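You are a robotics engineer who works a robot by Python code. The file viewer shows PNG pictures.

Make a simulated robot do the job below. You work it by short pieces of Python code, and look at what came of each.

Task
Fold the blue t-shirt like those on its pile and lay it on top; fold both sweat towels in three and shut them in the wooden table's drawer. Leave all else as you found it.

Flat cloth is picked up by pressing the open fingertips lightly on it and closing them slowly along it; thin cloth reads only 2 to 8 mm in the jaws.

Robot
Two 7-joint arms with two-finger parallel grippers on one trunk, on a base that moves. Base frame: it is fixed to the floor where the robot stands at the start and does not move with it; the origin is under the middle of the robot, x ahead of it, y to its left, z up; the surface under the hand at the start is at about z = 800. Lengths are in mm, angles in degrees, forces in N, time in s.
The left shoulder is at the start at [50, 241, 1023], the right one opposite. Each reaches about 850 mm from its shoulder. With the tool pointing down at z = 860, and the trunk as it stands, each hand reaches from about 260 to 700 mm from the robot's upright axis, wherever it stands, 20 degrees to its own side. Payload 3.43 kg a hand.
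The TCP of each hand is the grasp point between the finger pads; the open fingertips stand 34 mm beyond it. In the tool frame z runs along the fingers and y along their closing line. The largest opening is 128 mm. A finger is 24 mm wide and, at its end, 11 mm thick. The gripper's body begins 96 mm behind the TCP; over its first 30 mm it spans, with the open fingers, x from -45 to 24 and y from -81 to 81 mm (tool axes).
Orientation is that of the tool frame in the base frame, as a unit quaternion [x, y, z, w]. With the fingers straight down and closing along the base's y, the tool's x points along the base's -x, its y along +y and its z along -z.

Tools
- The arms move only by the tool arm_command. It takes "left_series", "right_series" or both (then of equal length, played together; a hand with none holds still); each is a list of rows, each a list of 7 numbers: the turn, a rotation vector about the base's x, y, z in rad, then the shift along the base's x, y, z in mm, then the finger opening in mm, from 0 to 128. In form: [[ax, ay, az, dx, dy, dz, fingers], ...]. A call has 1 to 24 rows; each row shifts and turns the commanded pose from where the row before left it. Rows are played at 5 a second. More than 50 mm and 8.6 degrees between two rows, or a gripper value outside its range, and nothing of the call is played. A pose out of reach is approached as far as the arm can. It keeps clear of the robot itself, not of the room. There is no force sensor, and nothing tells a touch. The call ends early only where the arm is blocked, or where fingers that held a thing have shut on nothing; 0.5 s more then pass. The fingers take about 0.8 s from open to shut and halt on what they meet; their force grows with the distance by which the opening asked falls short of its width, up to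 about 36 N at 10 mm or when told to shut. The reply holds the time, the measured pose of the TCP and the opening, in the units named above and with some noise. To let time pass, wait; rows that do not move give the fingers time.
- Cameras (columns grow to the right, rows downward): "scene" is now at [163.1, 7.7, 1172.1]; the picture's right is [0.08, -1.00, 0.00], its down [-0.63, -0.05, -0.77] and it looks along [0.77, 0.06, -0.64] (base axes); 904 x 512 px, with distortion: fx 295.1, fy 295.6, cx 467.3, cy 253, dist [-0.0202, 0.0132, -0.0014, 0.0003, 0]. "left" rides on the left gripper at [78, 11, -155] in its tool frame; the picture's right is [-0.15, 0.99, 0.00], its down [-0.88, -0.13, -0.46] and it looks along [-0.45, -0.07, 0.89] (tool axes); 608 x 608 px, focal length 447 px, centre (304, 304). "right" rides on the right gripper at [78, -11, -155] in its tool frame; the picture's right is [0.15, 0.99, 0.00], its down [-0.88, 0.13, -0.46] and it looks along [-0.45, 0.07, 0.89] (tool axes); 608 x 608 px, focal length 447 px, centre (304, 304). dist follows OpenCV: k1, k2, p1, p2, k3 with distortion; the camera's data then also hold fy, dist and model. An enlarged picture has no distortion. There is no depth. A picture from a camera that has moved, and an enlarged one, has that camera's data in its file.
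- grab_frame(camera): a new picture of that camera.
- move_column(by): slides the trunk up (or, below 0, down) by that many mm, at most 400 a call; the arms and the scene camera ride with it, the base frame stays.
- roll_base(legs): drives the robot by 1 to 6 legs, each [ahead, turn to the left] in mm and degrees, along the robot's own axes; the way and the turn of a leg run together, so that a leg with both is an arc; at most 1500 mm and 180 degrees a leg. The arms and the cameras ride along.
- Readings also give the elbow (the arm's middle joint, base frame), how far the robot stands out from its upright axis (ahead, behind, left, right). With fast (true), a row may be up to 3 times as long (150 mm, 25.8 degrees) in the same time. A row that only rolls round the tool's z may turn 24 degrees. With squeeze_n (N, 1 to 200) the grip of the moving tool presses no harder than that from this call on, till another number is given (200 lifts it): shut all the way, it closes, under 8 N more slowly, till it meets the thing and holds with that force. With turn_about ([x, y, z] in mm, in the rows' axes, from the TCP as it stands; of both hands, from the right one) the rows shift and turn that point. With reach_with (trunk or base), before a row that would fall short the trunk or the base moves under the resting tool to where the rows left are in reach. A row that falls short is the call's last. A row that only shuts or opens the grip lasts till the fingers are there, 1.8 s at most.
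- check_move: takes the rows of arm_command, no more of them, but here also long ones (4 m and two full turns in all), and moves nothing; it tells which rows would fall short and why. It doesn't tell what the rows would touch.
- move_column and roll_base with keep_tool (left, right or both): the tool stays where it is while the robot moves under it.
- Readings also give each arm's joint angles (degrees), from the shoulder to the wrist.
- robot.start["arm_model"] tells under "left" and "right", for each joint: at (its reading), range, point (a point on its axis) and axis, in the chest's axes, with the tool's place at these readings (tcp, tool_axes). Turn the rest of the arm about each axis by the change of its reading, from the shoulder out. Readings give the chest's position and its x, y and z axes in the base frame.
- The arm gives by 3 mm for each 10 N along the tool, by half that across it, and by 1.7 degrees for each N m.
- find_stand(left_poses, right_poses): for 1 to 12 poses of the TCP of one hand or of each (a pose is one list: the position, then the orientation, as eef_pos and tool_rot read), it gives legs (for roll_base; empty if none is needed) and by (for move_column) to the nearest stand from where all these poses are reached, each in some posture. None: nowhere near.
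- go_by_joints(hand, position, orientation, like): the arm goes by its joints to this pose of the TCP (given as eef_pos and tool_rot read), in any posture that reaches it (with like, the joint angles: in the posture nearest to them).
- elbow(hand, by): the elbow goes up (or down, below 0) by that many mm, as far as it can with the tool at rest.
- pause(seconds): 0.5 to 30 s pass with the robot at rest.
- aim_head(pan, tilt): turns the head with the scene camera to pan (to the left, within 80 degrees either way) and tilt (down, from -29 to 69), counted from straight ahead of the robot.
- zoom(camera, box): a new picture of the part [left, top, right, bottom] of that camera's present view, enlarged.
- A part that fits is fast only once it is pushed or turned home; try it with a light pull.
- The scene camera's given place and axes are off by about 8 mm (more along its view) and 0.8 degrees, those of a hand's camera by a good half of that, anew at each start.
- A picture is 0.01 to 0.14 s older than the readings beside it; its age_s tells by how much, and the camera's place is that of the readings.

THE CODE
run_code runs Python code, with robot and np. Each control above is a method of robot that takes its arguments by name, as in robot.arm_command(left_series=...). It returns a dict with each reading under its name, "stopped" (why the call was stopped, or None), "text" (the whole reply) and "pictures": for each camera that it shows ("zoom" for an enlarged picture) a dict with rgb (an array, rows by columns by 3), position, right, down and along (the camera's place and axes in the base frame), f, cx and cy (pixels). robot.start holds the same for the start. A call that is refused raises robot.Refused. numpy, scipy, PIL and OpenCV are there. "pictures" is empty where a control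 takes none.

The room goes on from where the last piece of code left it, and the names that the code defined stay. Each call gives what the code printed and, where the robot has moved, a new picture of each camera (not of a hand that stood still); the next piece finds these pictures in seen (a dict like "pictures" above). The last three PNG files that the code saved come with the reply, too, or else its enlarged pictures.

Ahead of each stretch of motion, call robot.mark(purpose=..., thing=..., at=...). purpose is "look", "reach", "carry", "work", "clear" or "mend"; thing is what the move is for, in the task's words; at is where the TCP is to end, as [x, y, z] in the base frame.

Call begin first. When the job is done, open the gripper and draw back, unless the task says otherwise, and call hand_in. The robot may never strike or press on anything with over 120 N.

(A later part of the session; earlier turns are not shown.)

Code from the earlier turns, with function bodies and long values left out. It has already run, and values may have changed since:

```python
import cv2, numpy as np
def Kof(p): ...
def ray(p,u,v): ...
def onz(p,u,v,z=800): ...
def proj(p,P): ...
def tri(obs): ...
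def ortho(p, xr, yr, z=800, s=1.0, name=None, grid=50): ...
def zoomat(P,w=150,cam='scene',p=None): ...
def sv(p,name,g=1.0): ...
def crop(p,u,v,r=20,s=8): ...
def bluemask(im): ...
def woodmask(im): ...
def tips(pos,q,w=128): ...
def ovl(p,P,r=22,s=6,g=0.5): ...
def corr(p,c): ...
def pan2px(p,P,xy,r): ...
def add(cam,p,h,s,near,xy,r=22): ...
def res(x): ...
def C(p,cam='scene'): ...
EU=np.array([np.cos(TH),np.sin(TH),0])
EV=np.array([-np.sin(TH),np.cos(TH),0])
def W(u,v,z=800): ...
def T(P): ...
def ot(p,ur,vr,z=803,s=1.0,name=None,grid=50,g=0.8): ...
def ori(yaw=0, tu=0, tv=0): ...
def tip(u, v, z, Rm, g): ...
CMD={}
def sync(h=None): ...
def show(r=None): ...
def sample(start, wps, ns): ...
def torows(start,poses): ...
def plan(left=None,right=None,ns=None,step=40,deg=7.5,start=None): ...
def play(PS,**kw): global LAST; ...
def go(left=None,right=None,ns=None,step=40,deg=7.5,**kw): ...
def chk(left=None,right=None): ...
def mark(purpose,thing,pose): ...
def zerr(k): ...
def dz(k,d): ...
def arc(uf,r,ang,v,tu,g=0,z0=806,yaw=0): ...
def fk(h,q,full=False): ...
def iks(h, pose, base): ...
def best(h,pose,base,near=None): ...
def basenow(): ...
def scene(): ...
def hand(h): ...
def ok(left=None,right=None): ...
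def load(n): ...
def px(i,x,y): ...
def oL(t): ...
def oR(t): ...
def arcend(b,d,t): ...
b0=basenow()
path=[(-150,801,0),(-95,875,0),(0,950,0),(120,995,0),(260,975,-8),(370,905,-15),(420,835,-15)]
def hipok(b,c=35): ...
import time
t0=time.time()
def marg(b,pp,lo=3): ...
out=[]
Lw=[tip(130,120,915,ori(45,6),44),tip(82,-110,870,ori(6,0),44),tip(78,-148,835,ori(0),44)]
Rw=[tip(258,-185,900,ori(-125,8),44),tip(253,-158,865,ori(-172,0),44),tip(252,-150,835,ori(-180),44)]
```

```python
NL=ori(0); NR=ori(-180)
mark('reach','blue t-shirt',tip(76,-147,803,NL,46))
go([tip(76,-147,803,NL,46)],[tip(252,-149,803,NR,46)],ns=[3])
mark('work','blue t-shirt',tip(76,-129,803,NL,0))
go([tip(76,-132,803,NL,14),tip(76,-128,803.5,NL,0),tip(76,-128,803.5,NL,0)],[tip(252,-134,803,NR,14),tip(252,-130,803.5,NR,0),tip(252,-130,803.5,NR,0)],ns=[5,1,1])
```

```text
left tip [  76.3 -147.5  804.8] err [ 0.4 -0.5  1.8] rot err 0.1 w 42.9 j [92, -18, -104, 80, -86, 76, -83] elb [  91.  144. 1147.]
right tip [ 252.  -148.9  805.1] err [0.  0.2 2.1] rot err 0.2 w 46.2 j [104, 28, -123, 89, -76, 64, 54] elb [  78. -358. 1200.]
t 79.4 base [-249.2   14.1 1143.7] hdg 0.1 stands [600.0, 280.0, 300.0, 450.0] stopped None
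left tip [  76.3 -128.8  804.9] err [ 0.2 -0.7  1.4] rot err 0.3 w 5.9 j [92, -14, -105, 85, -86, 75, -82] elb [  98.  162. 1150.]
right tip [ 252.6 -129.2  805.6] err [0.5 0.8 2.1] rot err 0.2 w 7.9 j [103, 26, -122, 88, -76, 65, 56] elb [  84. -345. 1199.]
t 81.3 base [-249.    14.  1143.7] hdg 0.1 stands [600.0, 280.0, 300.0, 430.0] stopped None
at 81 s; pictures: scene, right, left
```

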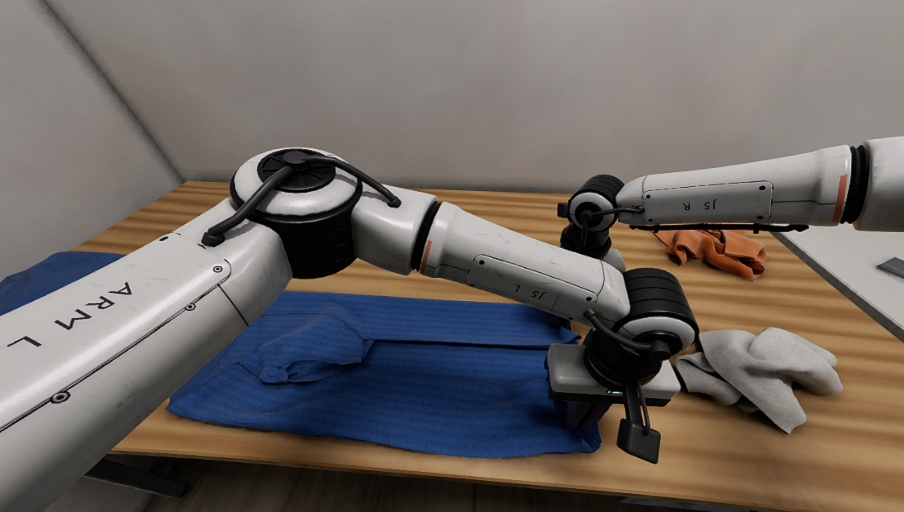

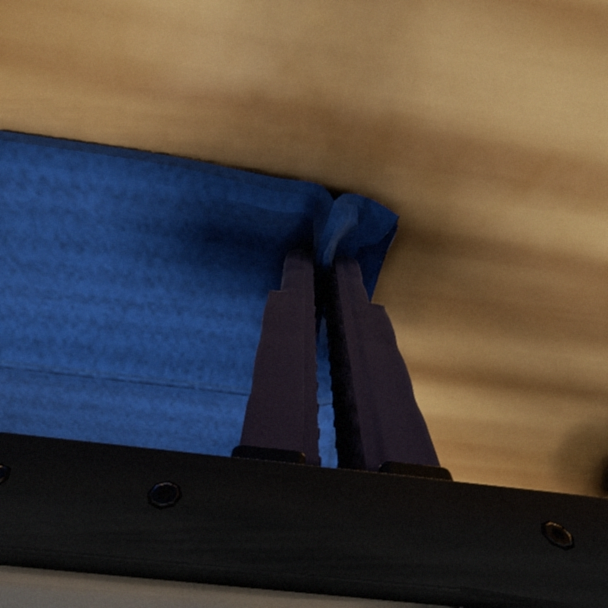

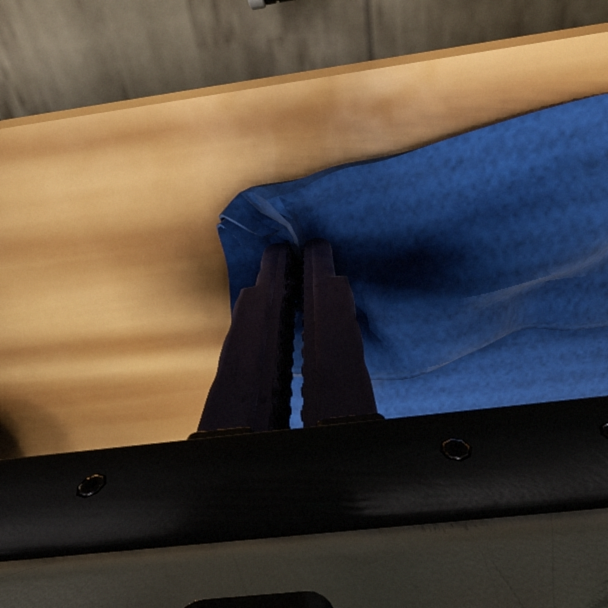

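```python
def pl(v,z,t=0,u=76): return tip(u,v,z,ori(0,0,t),0)
def pr(v,z,t=0,u=252): return tip(u,v,z,ori(-180,0,t),0)
Lw=[pl(-108,850),pl(-50,915)]; Rw=[pr(-110,850),pr(-52,915)]
if ok(Lw,Rw):
    mark('work','blue t-shirt',pl(420,835)); go(Lw,Rw,ns=[3,3])
    sv(zoomat(W(150,-80,860),300),'a.png',0.7)
```

```text
left tip [ 76.2 -49.8 914.9] err [ 0.2  0.3 -0.1] rot err 0.2 w 3.3 j [104, 2, -95, 103, -77, 83, -81] elb [ 102.  249. 1218.]
right tip [251.7 -51.6 915.3] err [-0.3  0.5  0.3] rot err 0.2 w 6.9 j [112, 16, -114, 83, -66, 76, 59] elb [  86. -293. 1250.]
t 83.6 base [-248.5   13.6 1143.6] hdg 0.1 stands [600.0, 280.0, 300.0, 380.0] stopped None
at 84 s; pictures: scene, right, left, a.png
```

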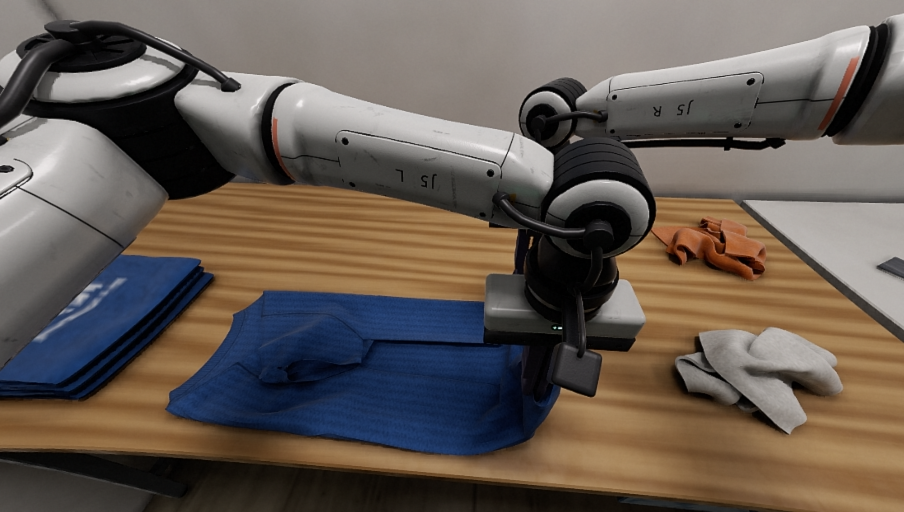

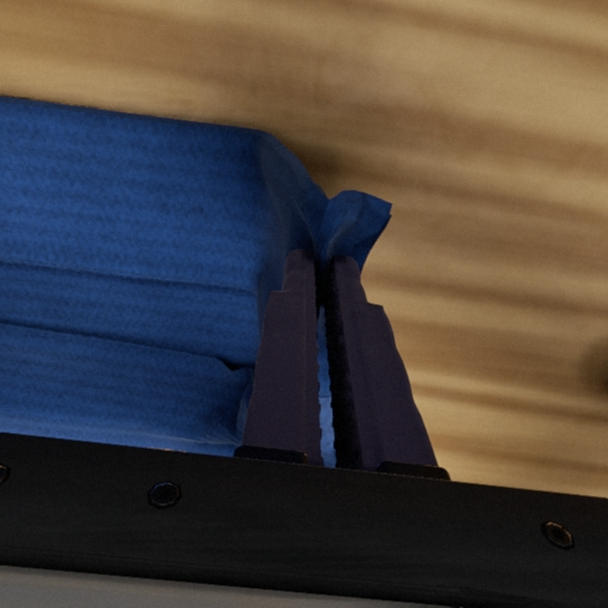

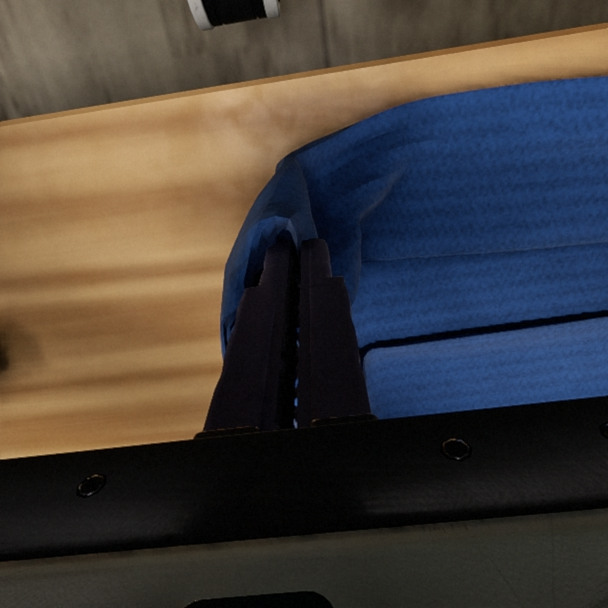

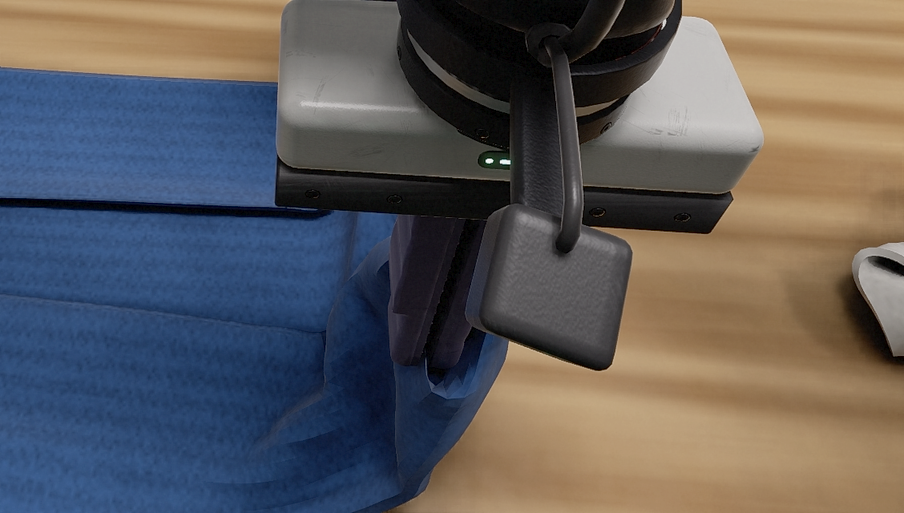

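```python
Zl=robot.zoom(camera='left',box=[180,130,420,370])['pictures']['zoom']; Zr=robot.zoom(camera='right',box=[190,170,450,430])['pictures']['zoom']
sv(np.hstack([Zl['rgb'],Zr['rgb']]),'a.png',0.5)
sv(zoomat(W(70,-55,880),150),'b.png',0.5)
```

```text
at 87 s; pictures: a.png, b.png
```

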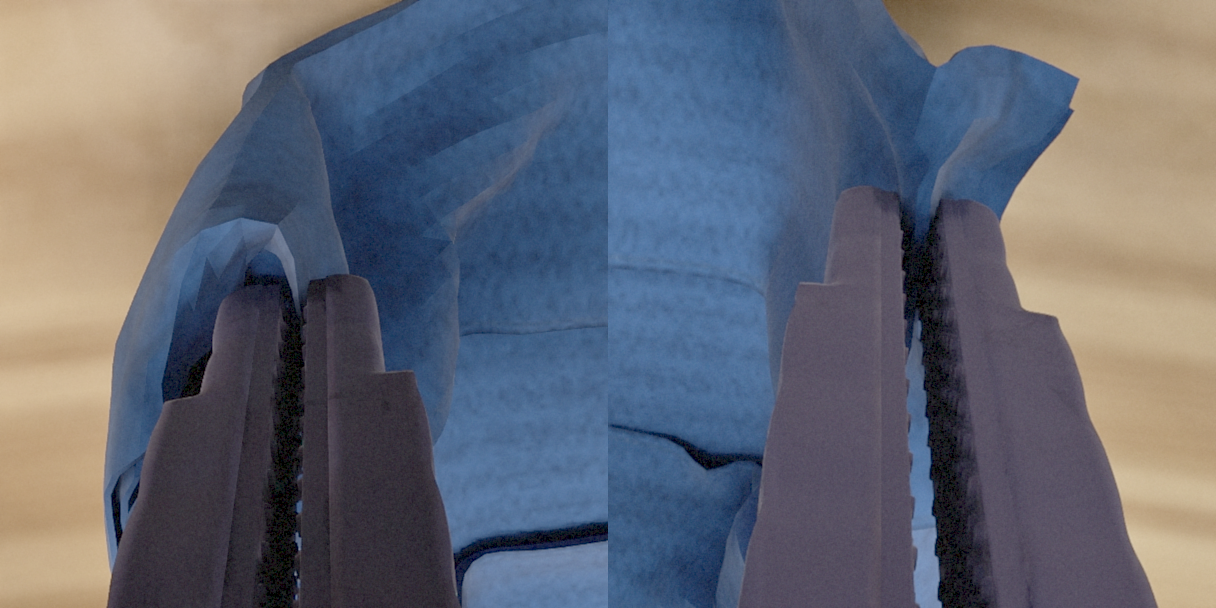

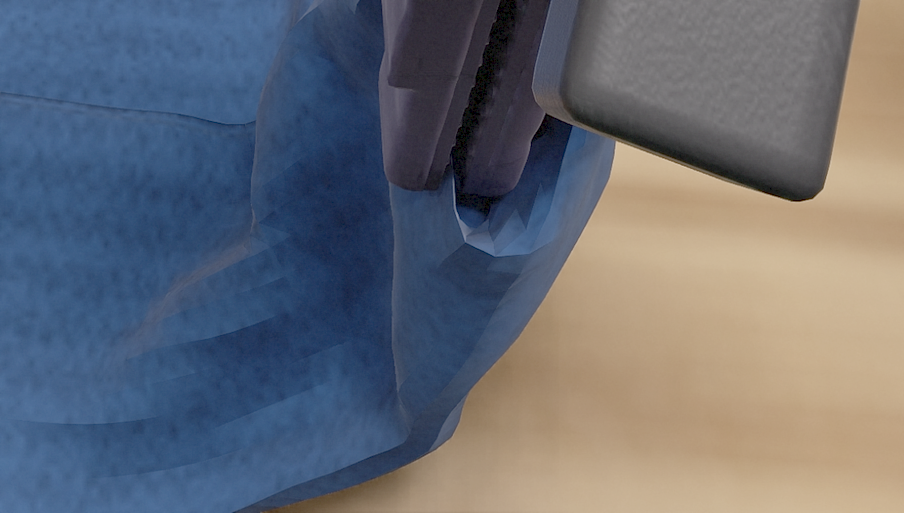

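```python
Lw=[pl(30,975,0,73),pl(120,1005,0,70),pl(205,1005,0,68)]; Rw=[pr(30,975,5),pr(120,1005,12),pr(205,1005,19)]
b=basenow(); b2=arcend(b,48,50); print(np.round(b2),hipok(b2,30),best('right',Rw[-1],b),best('right',Rw[-1],b2),best('left',Lw[-1],b2))
if ok(Lw,Rw):
    mark('work','blue t-shirt',pl(420,835))
    if go(Lw,Rw,ns=[3,3,3]):
        LAST=robot.roll_base(legs=[[48,50]],keep_tool='both'); show()
        robot.aim_head(pan=0,tilt=52)
        ot(scene(),(-50,450),(-100,700),808,1.2,'a.png')
```

```text
[-206.   33. 1144.   50.] True (9, [105, -14, -91, 45, -67, 80, 60], [88, -131, 1219], 579) (23, [140, 65, -124, 121, -71, 72, 101], [287, -181, 1247], 334) (19, [116, -4, -89, 93, -64, 87, -133], [-151, 411, 1281], 448)
left tip [  67.9  204.7 1005.2] err [-0.1 -0.3  0.2] rot err 0.2 w 3.3 j [112, 53, -85, 128, -65, 99, -102] elb [ -11.  491. 1220.]
right tip [ 251.7  205.3 1005.1] err [-0.1  0.3  0.1] rot err 0.3 w 5.9 j [109, -15, -100, 45, -57, 77, 58] elb [  82. -129. 1236.]
t 89.0 base [-248.3   13.6 1143. ] hdg 0.1 stands [600.0, 280.0, 540.0, 300.0] stopped None
left tip [  69.8  200.5 1005.3] err [ 1.9 -4.5  0.3] rot err 0.8 w 3.3 j [108, -5, -82, 93, -71, 95, -130] elb [-133.  419. 1244.]
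right tip [ 253.9  198.  1005.2] err [ 1.7 -7.   0.2] rot err 0.4 w 5.9 j [137, 66, -121, 121, -72, 74, 101] elb [ 286. -188. 1240.]
t 96.7 base [-206.7   32.8 1143.7] hdg 49.3 stands [460.0, 280.0, 300.0, 590.0] stopped None
at 98 s; pictures: scene, right, left, a.png
```

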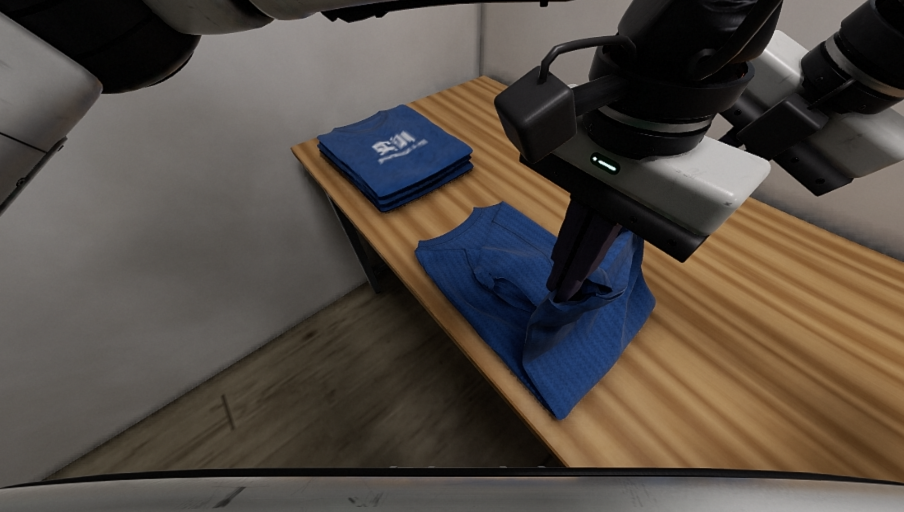

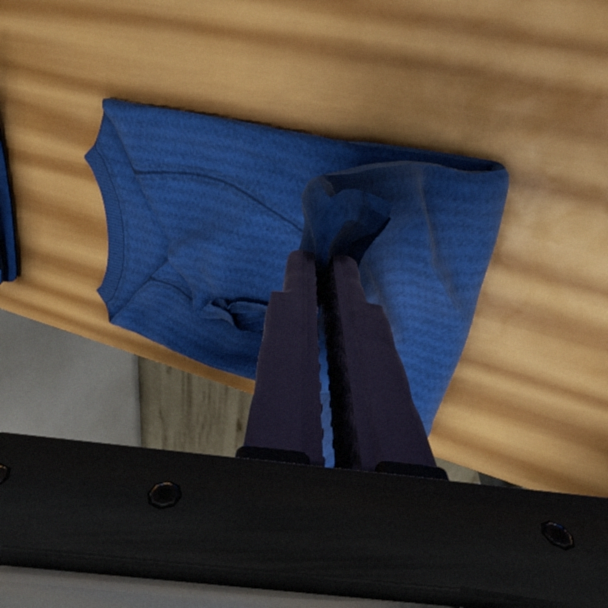

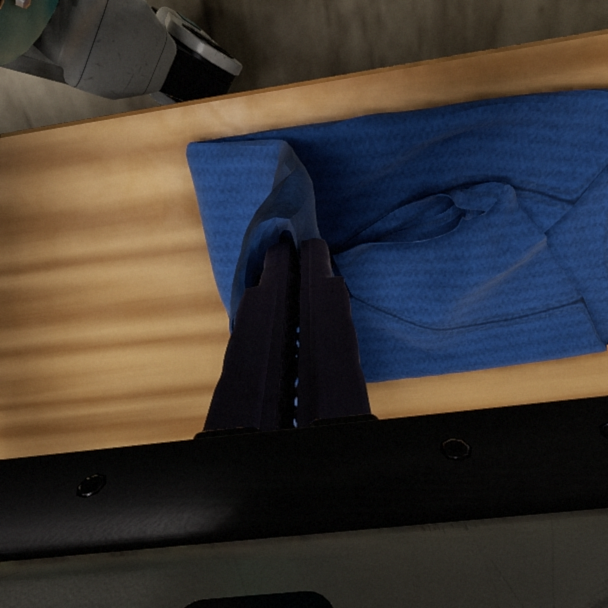

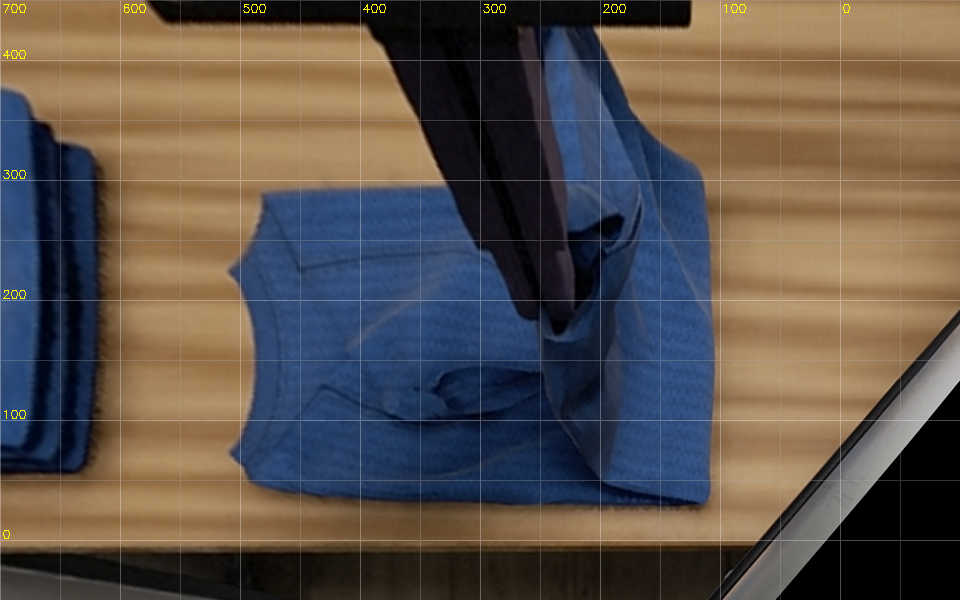

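```python
sync(); b=basenow()
Lw=[pl(290,975,-6,68),pl(365,910,-14,66),pl(402,855,-22,66)]; Rw=[pr(290,975,8),pr(365,910,-3),pr(402,855,-8)]
for t in (-10,-20,-30): print(t,best('left',pl(420,835,t,66),b),best('right',pr(420,835,t),b))
if ok(Lw,Rw):
    mark('work','blue t-shirt',Lw[-1]); go(Lw,Rw,ns=[3,3,3])
    ot(scene(),(-50,450),(-100,700),812,1.2,'a.png'); sv(zoomat(W(160,400,830),240),'b.png',0.7)
```

```text
-10 (4, [79, 20, -82, 82, -91, 91, -168], [-232, 507, 1090], 488) (17, [86, -6, -89, 23, -95, 96, 78], [169, 178, 1120], 606)
-20 (8, [111, 9, -139, 74, -29, 61, 163], [-191, 472, 1240], 513) (-99, None, None, 649)
-30 (14, [103, 12, -133, 63, -26, 71, 157], [-197, 489, 1198], 540) (-99, None, None, 690)
left tip [ 64.6 401.7 855. ] err [-1.5 -0.5  0.1] rot err 0.7 w 3.0 j [67, 17, -60, 77, -95, 104, -173] elb [-228.  489. 1036.]
right tip [252.2 401.8 854.6] err [-0.1 -0.2 -0.4] rot err 0.5 w 5.9 j [99, 3, -120, 45, -63, 84, 86] elb [ 209.  147. 1184.]
t 100.8 base [-206.6   32.9 1144.7] hdg 49.3 stands [680.0, 280.0, 390.0, 320.0] stopped None
at 101 s; pictures: scene, right, left, a.png, b.png
```

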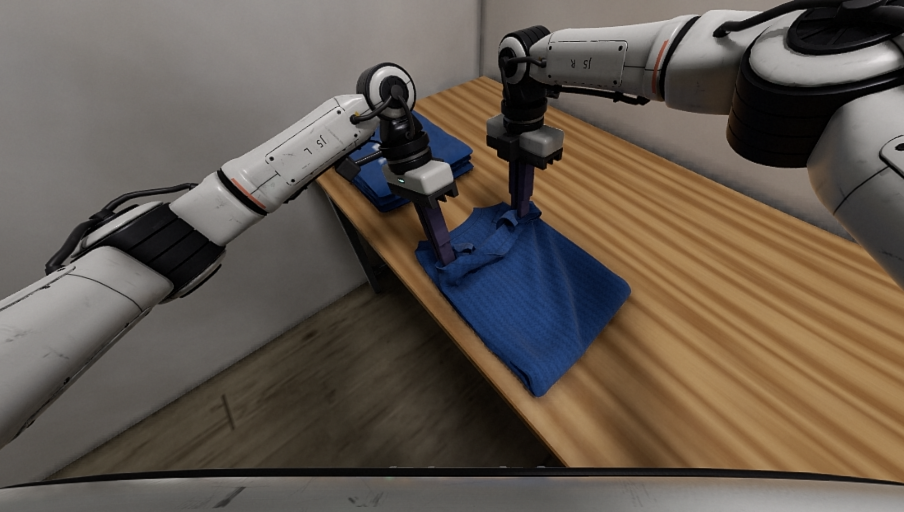

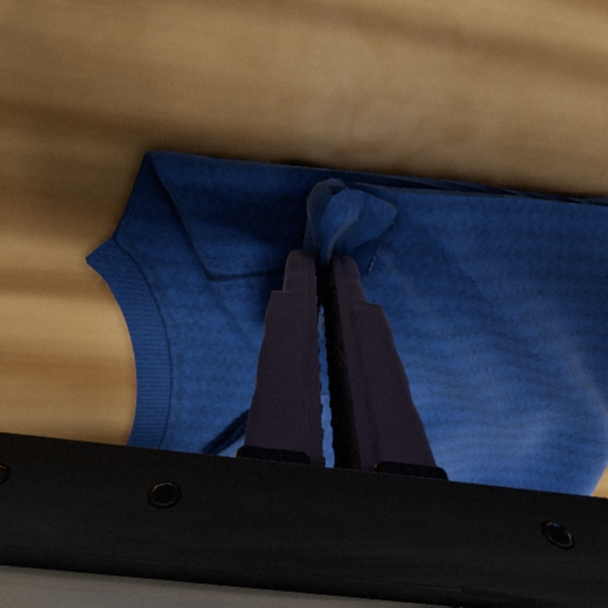

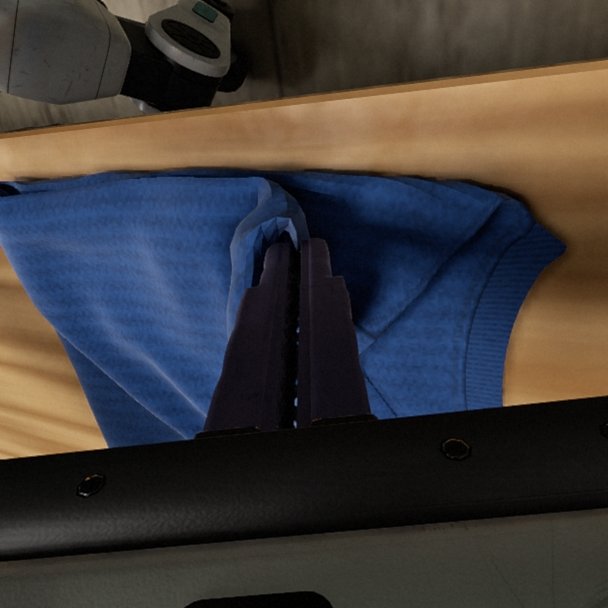

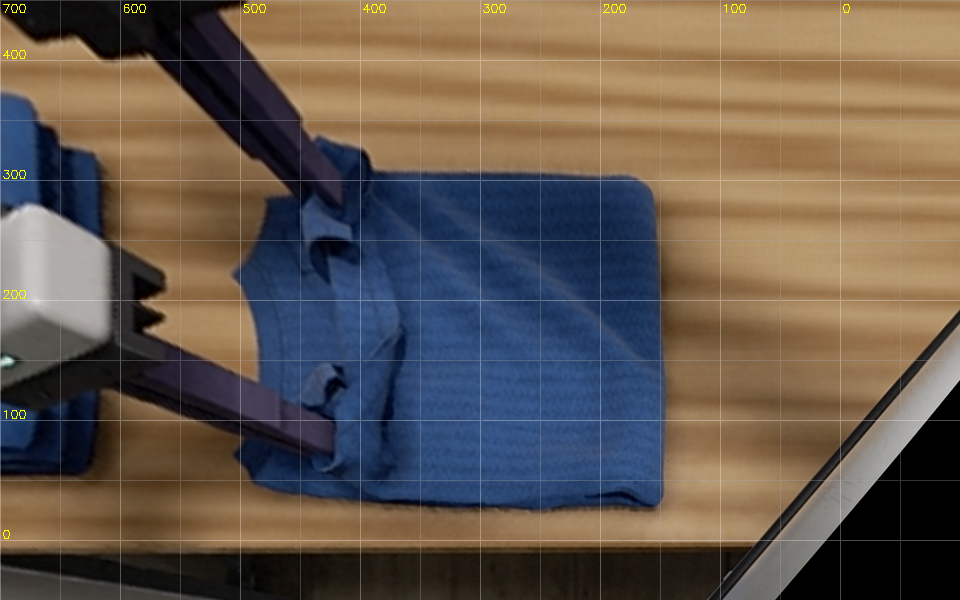

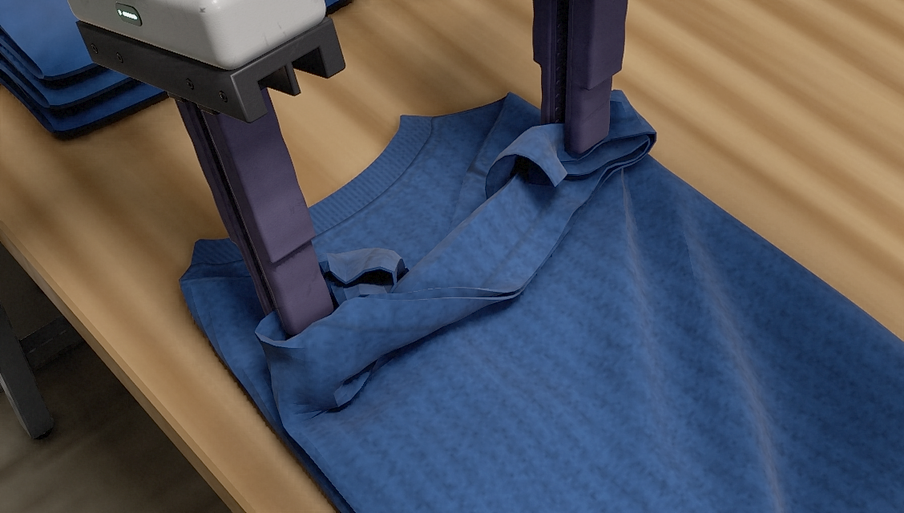

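```python
def fing(u,v,z,Rm,g,side):
    # pose that puts one finger's tip (side: unit vector in table frame toward that finger) at (u,v,z)
    y=Rm.apply([0,1.,0]); sd=side[0]*EU+side[1]*EV; y=y if y@sd>0 else -y
    return (W(u,v,z)-y*(g/2+5.5)-Rm.apply([0,0,34.]),Rm,g)
Lw=[pl(414,842,-18,66),fing(66,412,840,ori(0,0,-5),40,(0,-1)),fing(66,420,838,ori(0,0,10),70,(0,-1))]
Rw=[pr(414,842,-6),fing(252,412,840,ori(-180,0,3),40,(0,-1)),fing(252,420,838,ori(-180,0,15),70,(0,-1))]
if ok(Lw,Rw):
    mark('clear','blue t-shirt',Lw[-1]); go(Lw,Rw,ns=[2,3,3])
    ot(scene(),(-50,450),(-100,700),812,1.2,'a.png'); sv(zoomat(W(160,420,830),240),'b.png',0.7)
```

```text
CHECK: left hand would fall short: row 1 (row 1: joint 7 at its end (1 is at the shoulder); short by 16.0 mm and 4.0 degrees; another posture of the arm reaches the last pose; with reach_with the robot looks for a place from which the rows are in reach)
at 101 s; pictures: scene
```

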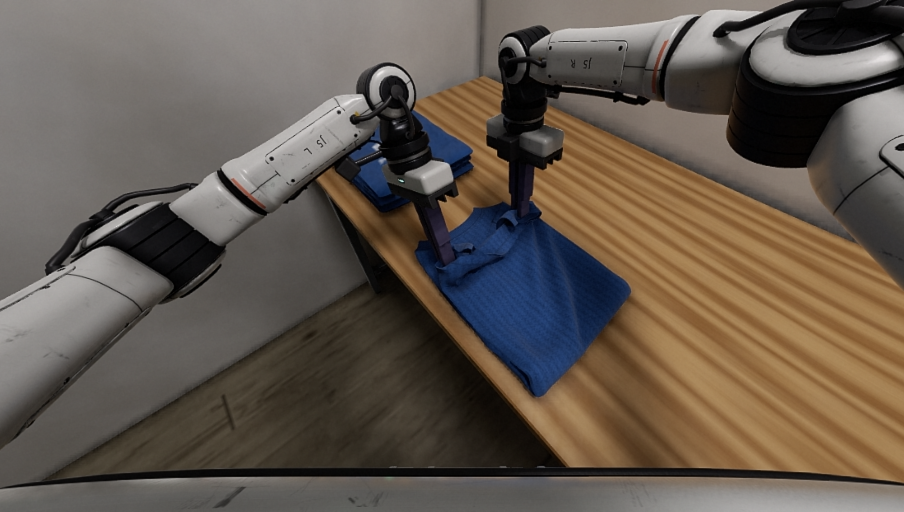

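```python
Lw=[tip(66,414,842,ori(9,0,-17),0),fing(66,412,840,ori(12,0,-5),40,(0,-1)),fing(66,420,838,ori(12,0,10),70,(0,-1))]
if ok(Lw,Rw):
    mark('clear','blue t-shirt',Lw[-1]); go(Lw,Rw,ns=[2,3,3])
    ot(scene(),(-50,450),(-100,700),812,1.2,'a.png'); sv(zoomat(W(160,420,830),240),'b.png',0.7)
```

```text
left tip [ 57.7 458.9 845.4] err [ 0.2 -0.1  0.5] rot err 0.2 w 69.6 j [78, 19, -81, 91, -110, 99, -148] elb [-227.  504. 1087.]
right tip [251.5 458.9 848.2] err [-0.4 -0.2 -0.3] rot err 0.2 w 70.6 j [102, 14, -120, 65, -68, 56, 94] elb [ 250.  102. 1198.]
t 103.2 base [-206.8   33.  1144.7] hdg 49.3 stands [660.0, 280.0, 380.0, 380.0] stopped None
at 103 s; pictures: scene, right, left, a.png, b.png
```

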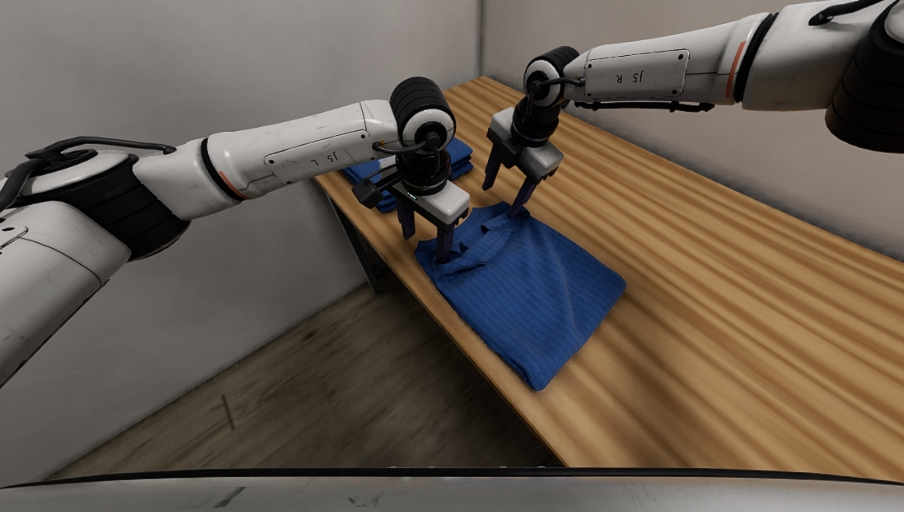

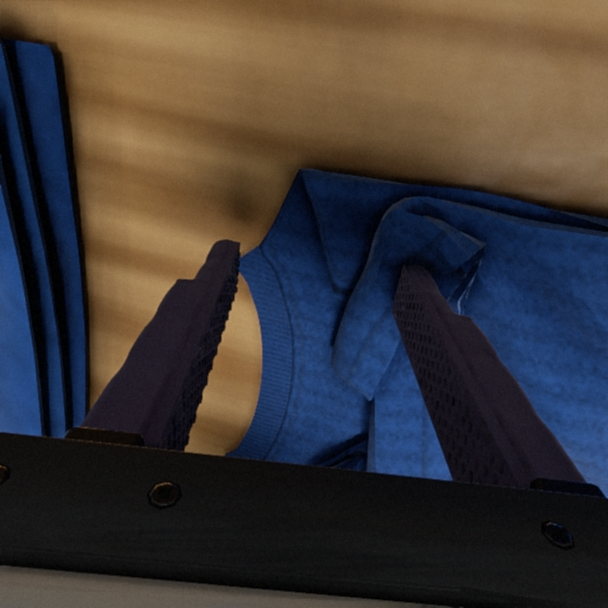

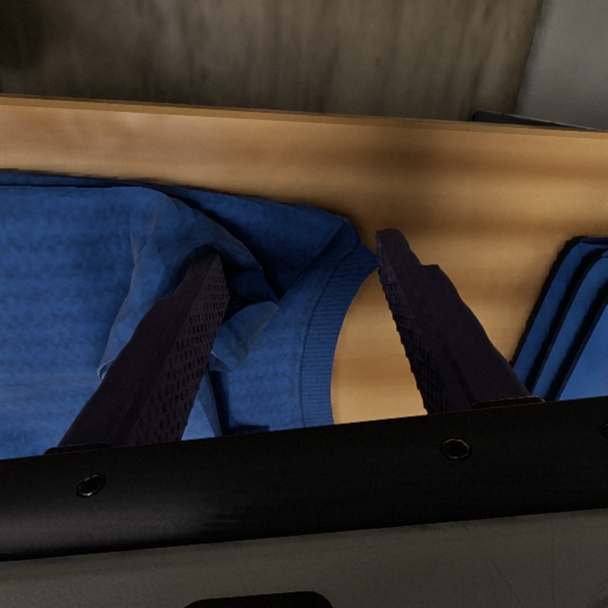

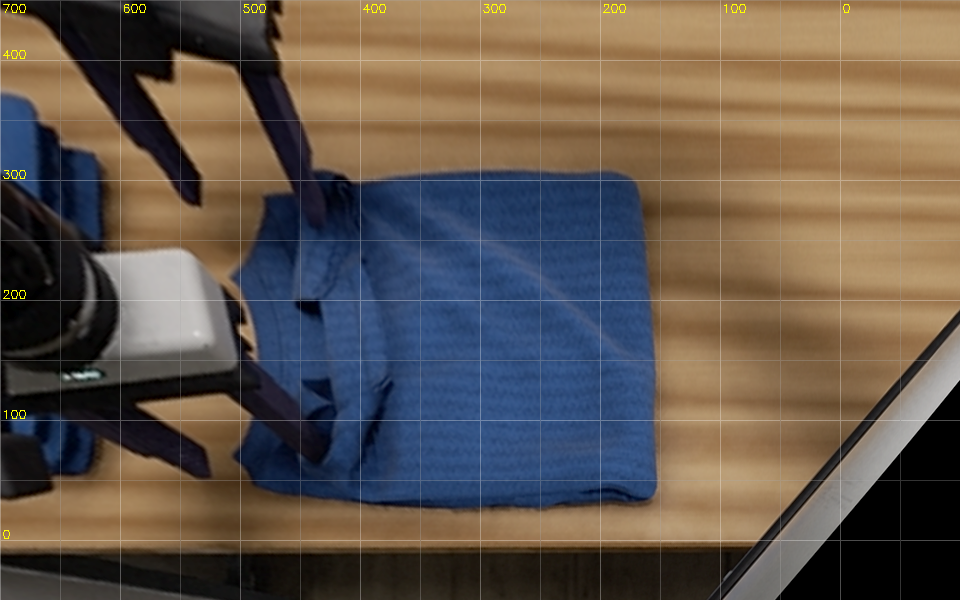

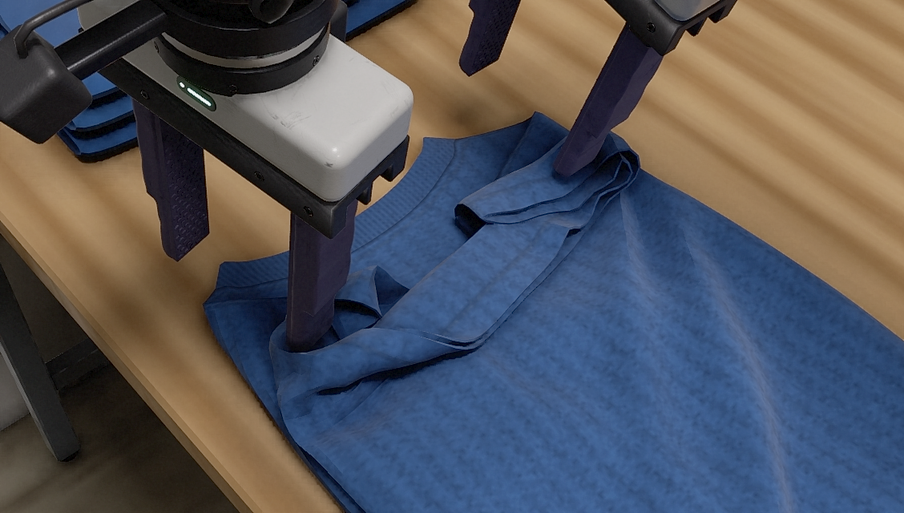

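```python
Lw=[fing(64,462,835,ori(12,0,14),70,(0,-1))]
Rw=[fing(252,462,835,ori(-180,0,20),70,(0,-1))]
if ok(Lw,Rw):
    mark('work','blue t-shirt',Lw[-1]); go(Lw,Rw,ns=[5])
    ot(scene(),(-50,450),(-100,700),812,1.2,'a.png'); sv(zoomat(W(160,420,830),240),'b.png',0.7)
```

```text
left tip [ 56.  500.4 844.3] err [ 0.3 -0.1 -0.3] rot err 0.2 w 69.6 j [79, 21, -83, 89, -114, 97, -151] elb [-236.  509. 1093.]
right tip [250.7 500.  848.5] err [-1.2  0.  -0.3] rot err 0.2 w 70.6 j [99, 11, -118, 58, -68, 53, 91] elb [ 238.  119. 1183.]
t 104.8 base [-206.8   32.8 1144.6] hdg 49.3 stands [690.0, 280.0, 390.0, 360.0] stopped None
at 105 s; pictures: scene, right, left, a.png, b.png
```

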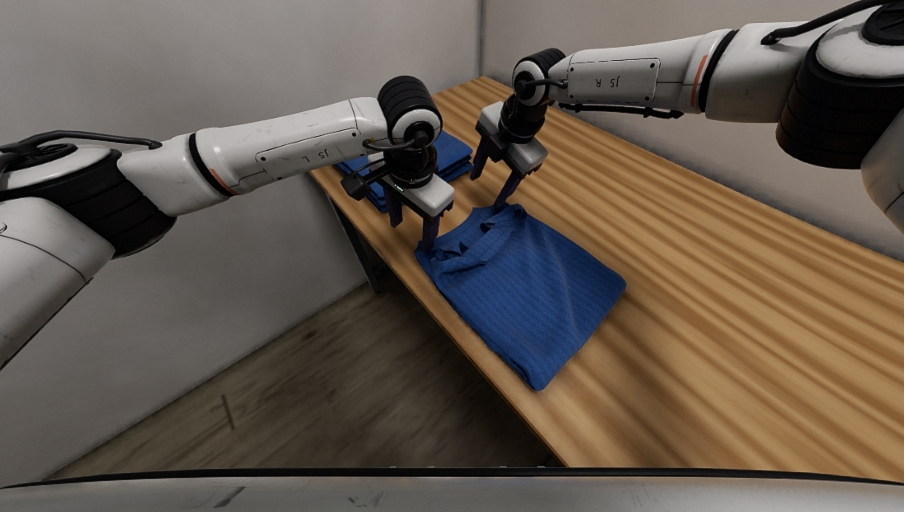

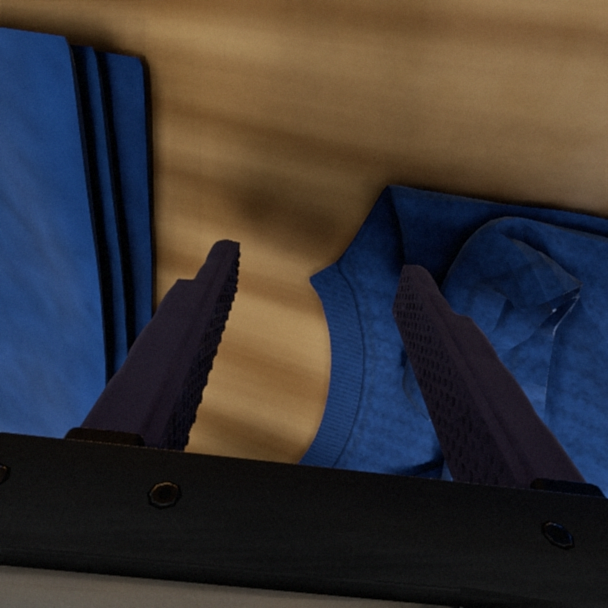

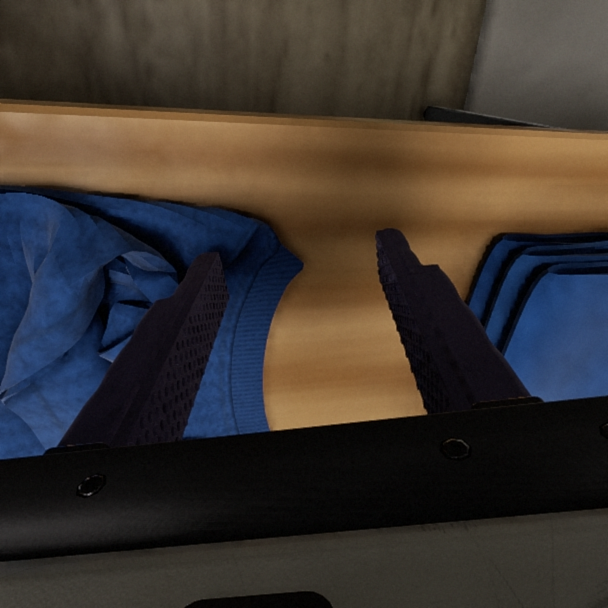

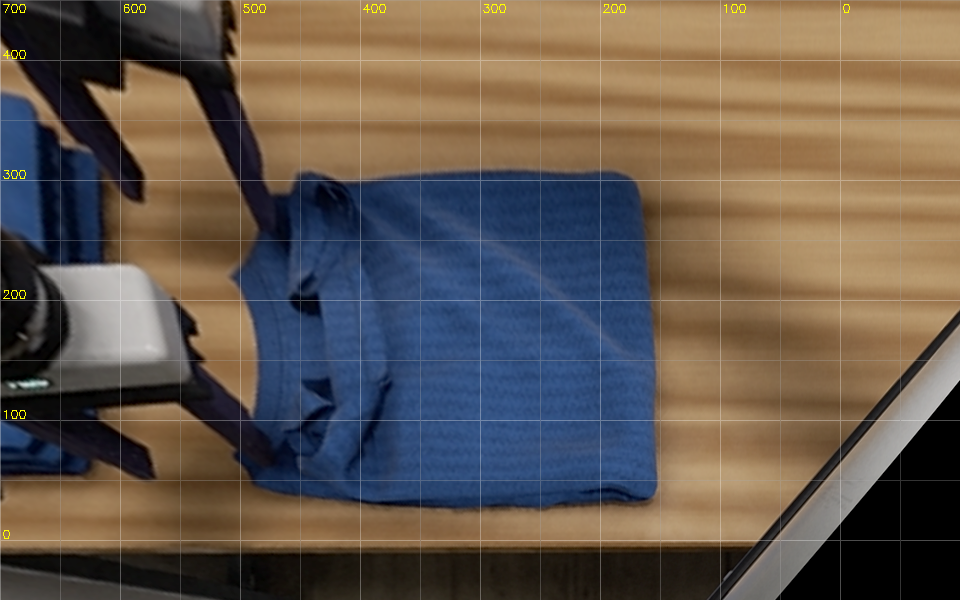

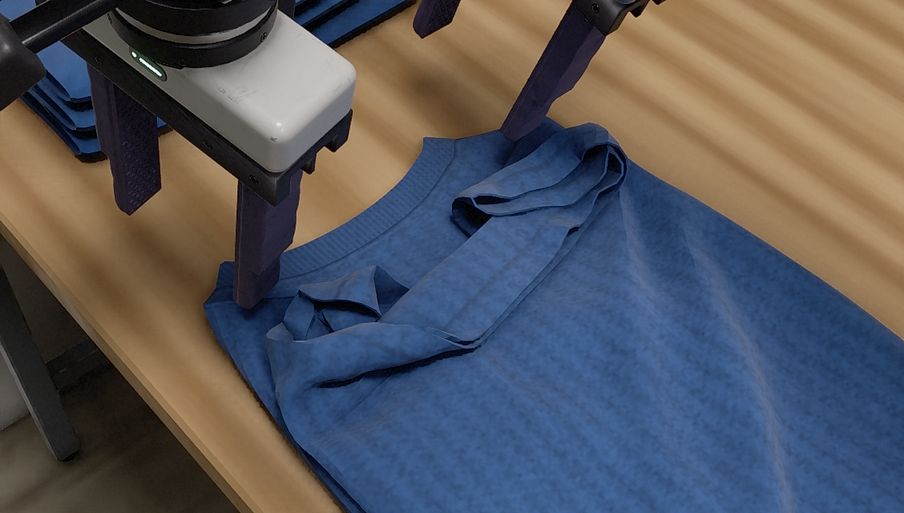

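```python
OL=ori(12,0,0); OR_=ori(-180,0,0)
Lw=[tip(62,485,880,ori(12,0,8),45),tip(86,370,872,OL,4),tip(88,356,840,OL,4),tip(88,356,809,OL,4)]
Rw=[tip(251,485,882,ori(-180,0,14),45),tip(250,380,872,OR_,4),tip(250,366,840,OR_,4),tip(250,366,809,OR_,4)]
if ok(Lw,Rw):
    mark('mend','blue t-shirt',Lw[-1]); go(Lw,Rw,ns=[2,4,2,3])
    sv(zoomat(W(160,420,830),240),'b.png',0.7)
```

```text
left tip [ 88.4 355.3 810.7] err [ 0.3 -0.8  1.7] rot err 0.3 w 3.6 j [76, 10, -85, 88, -104, 92, -140] elb [-187.  477. 1073.]
right tip [249.2 366.1 809.9] err [-0.7  0.1  0.9] rot err 0.1 w 3.6 j [102, 17, -124, 72, -68, 66, 96] elb [ 261.   89. 1194.]
t 107.8 base [-207.    32.6 1143.8] hdg 49.3 stands [630.0, 280.0, 330.0, 390.0] stopped None
at 108 s; pictures: scene, right, left, b.png
```

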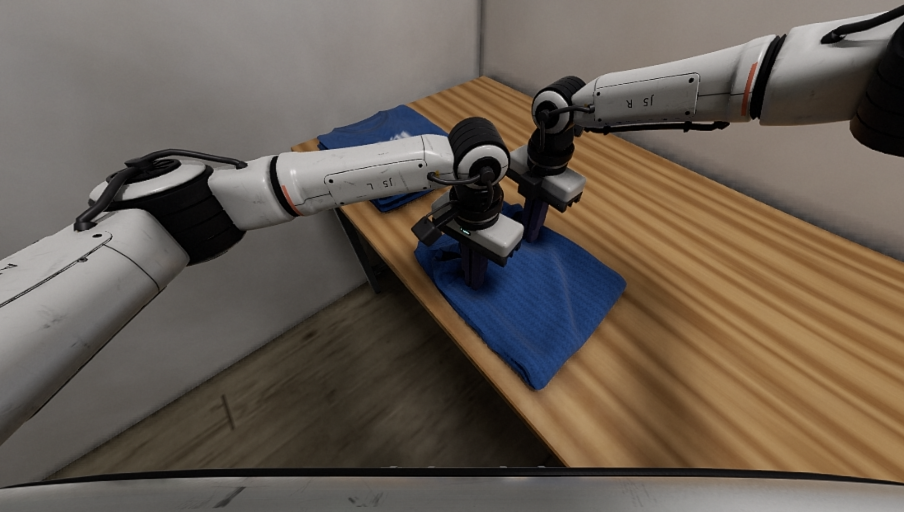

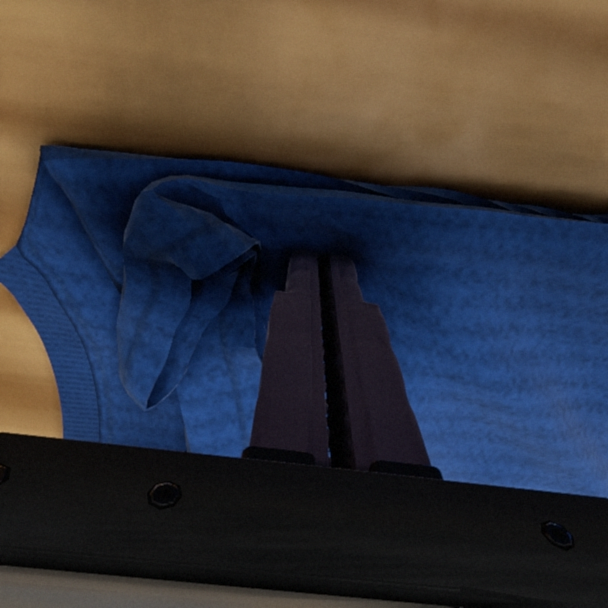

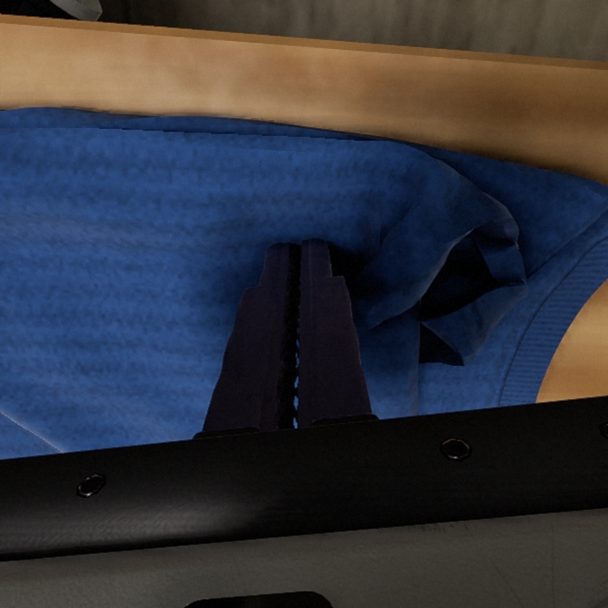

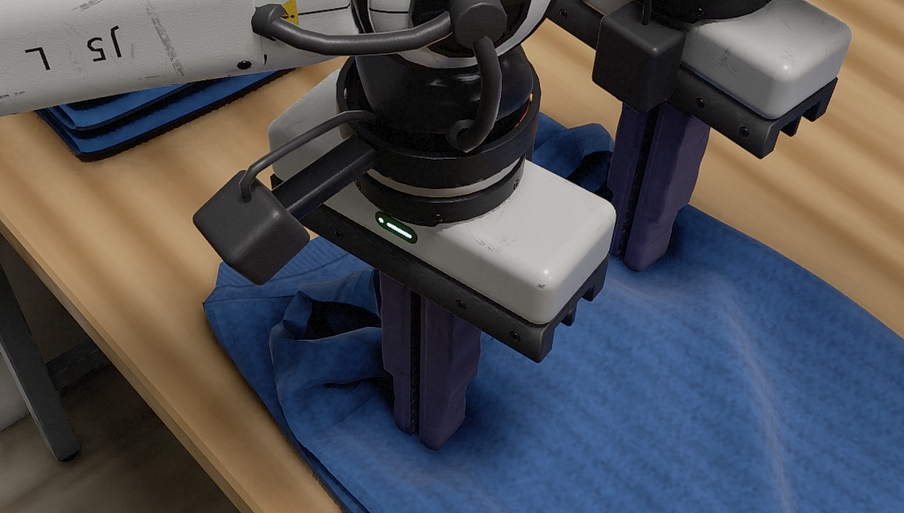

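```python
def spread(h,yaw,side,gmax,n,z,tilt):
    # keep the finger on 'side' in place, open the other; the opening leads by one row
    p,Rm,g=CMD[h]; y=Rm.apply([0,1.,0]); sd=side[0]*EU+side[1]*EV; y=y if y@sd>0 else -y
    f=T(p+Rm.apply([0,0,34.])+y*(g/2+5.5)); out=[]
    for i in range(n+1):
        gi=g+(gmax-g)*i/n; gn=g+(gmax-g)*min(i+1,n)/n
        Ri=ori(yaw,-side[0]*tilt*min(1,i/3),-side[1]*tilt*min(1,i/3))
        q=fing(f[0],f[1],z,Ri,gi,side); out.append((q[0]+[0,0,0.001*i],q[1],gn))
    return out
PS={'left':spread('left',12,(0,-1),126,11,808.5,2.5),'right':spread('right',-180,(0,-1),126,11,807.8,2.5)}
if ok(PS['left'],PS['right']):
    mark('mend','blue t-shirt',PS['left'][-1]); play(PS); show()
    ot(scene(),(-50,450),(-100,700),815,1.2,'a.png'); sv(zoomat(W(160,420,830),240),'b.png',0.7)
```

```text
left tip [ 76.8 413.1 812.6] err [ 1.3 -2.1  1.2] rot err 0.8 w 126.1 j [78, 16, -85, 87, -104, 91, -147] elb [-211.  495. 1081.]
right tip [248.8 425.  811.6] err [-1.  -1.6  0.8] rot err 0.8 w 126.4 j [97, 8, -120, 54, -66, 69, 89] elb [ 229.  130. 1170.]
t 112.0 base [-207.    32.3 1143.8] hdg 49.3 stands [670.0, 280.0, 360.0, 340.0] stopped None
at 112 s; pictures: scene, right, left, a.png, b.png
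```

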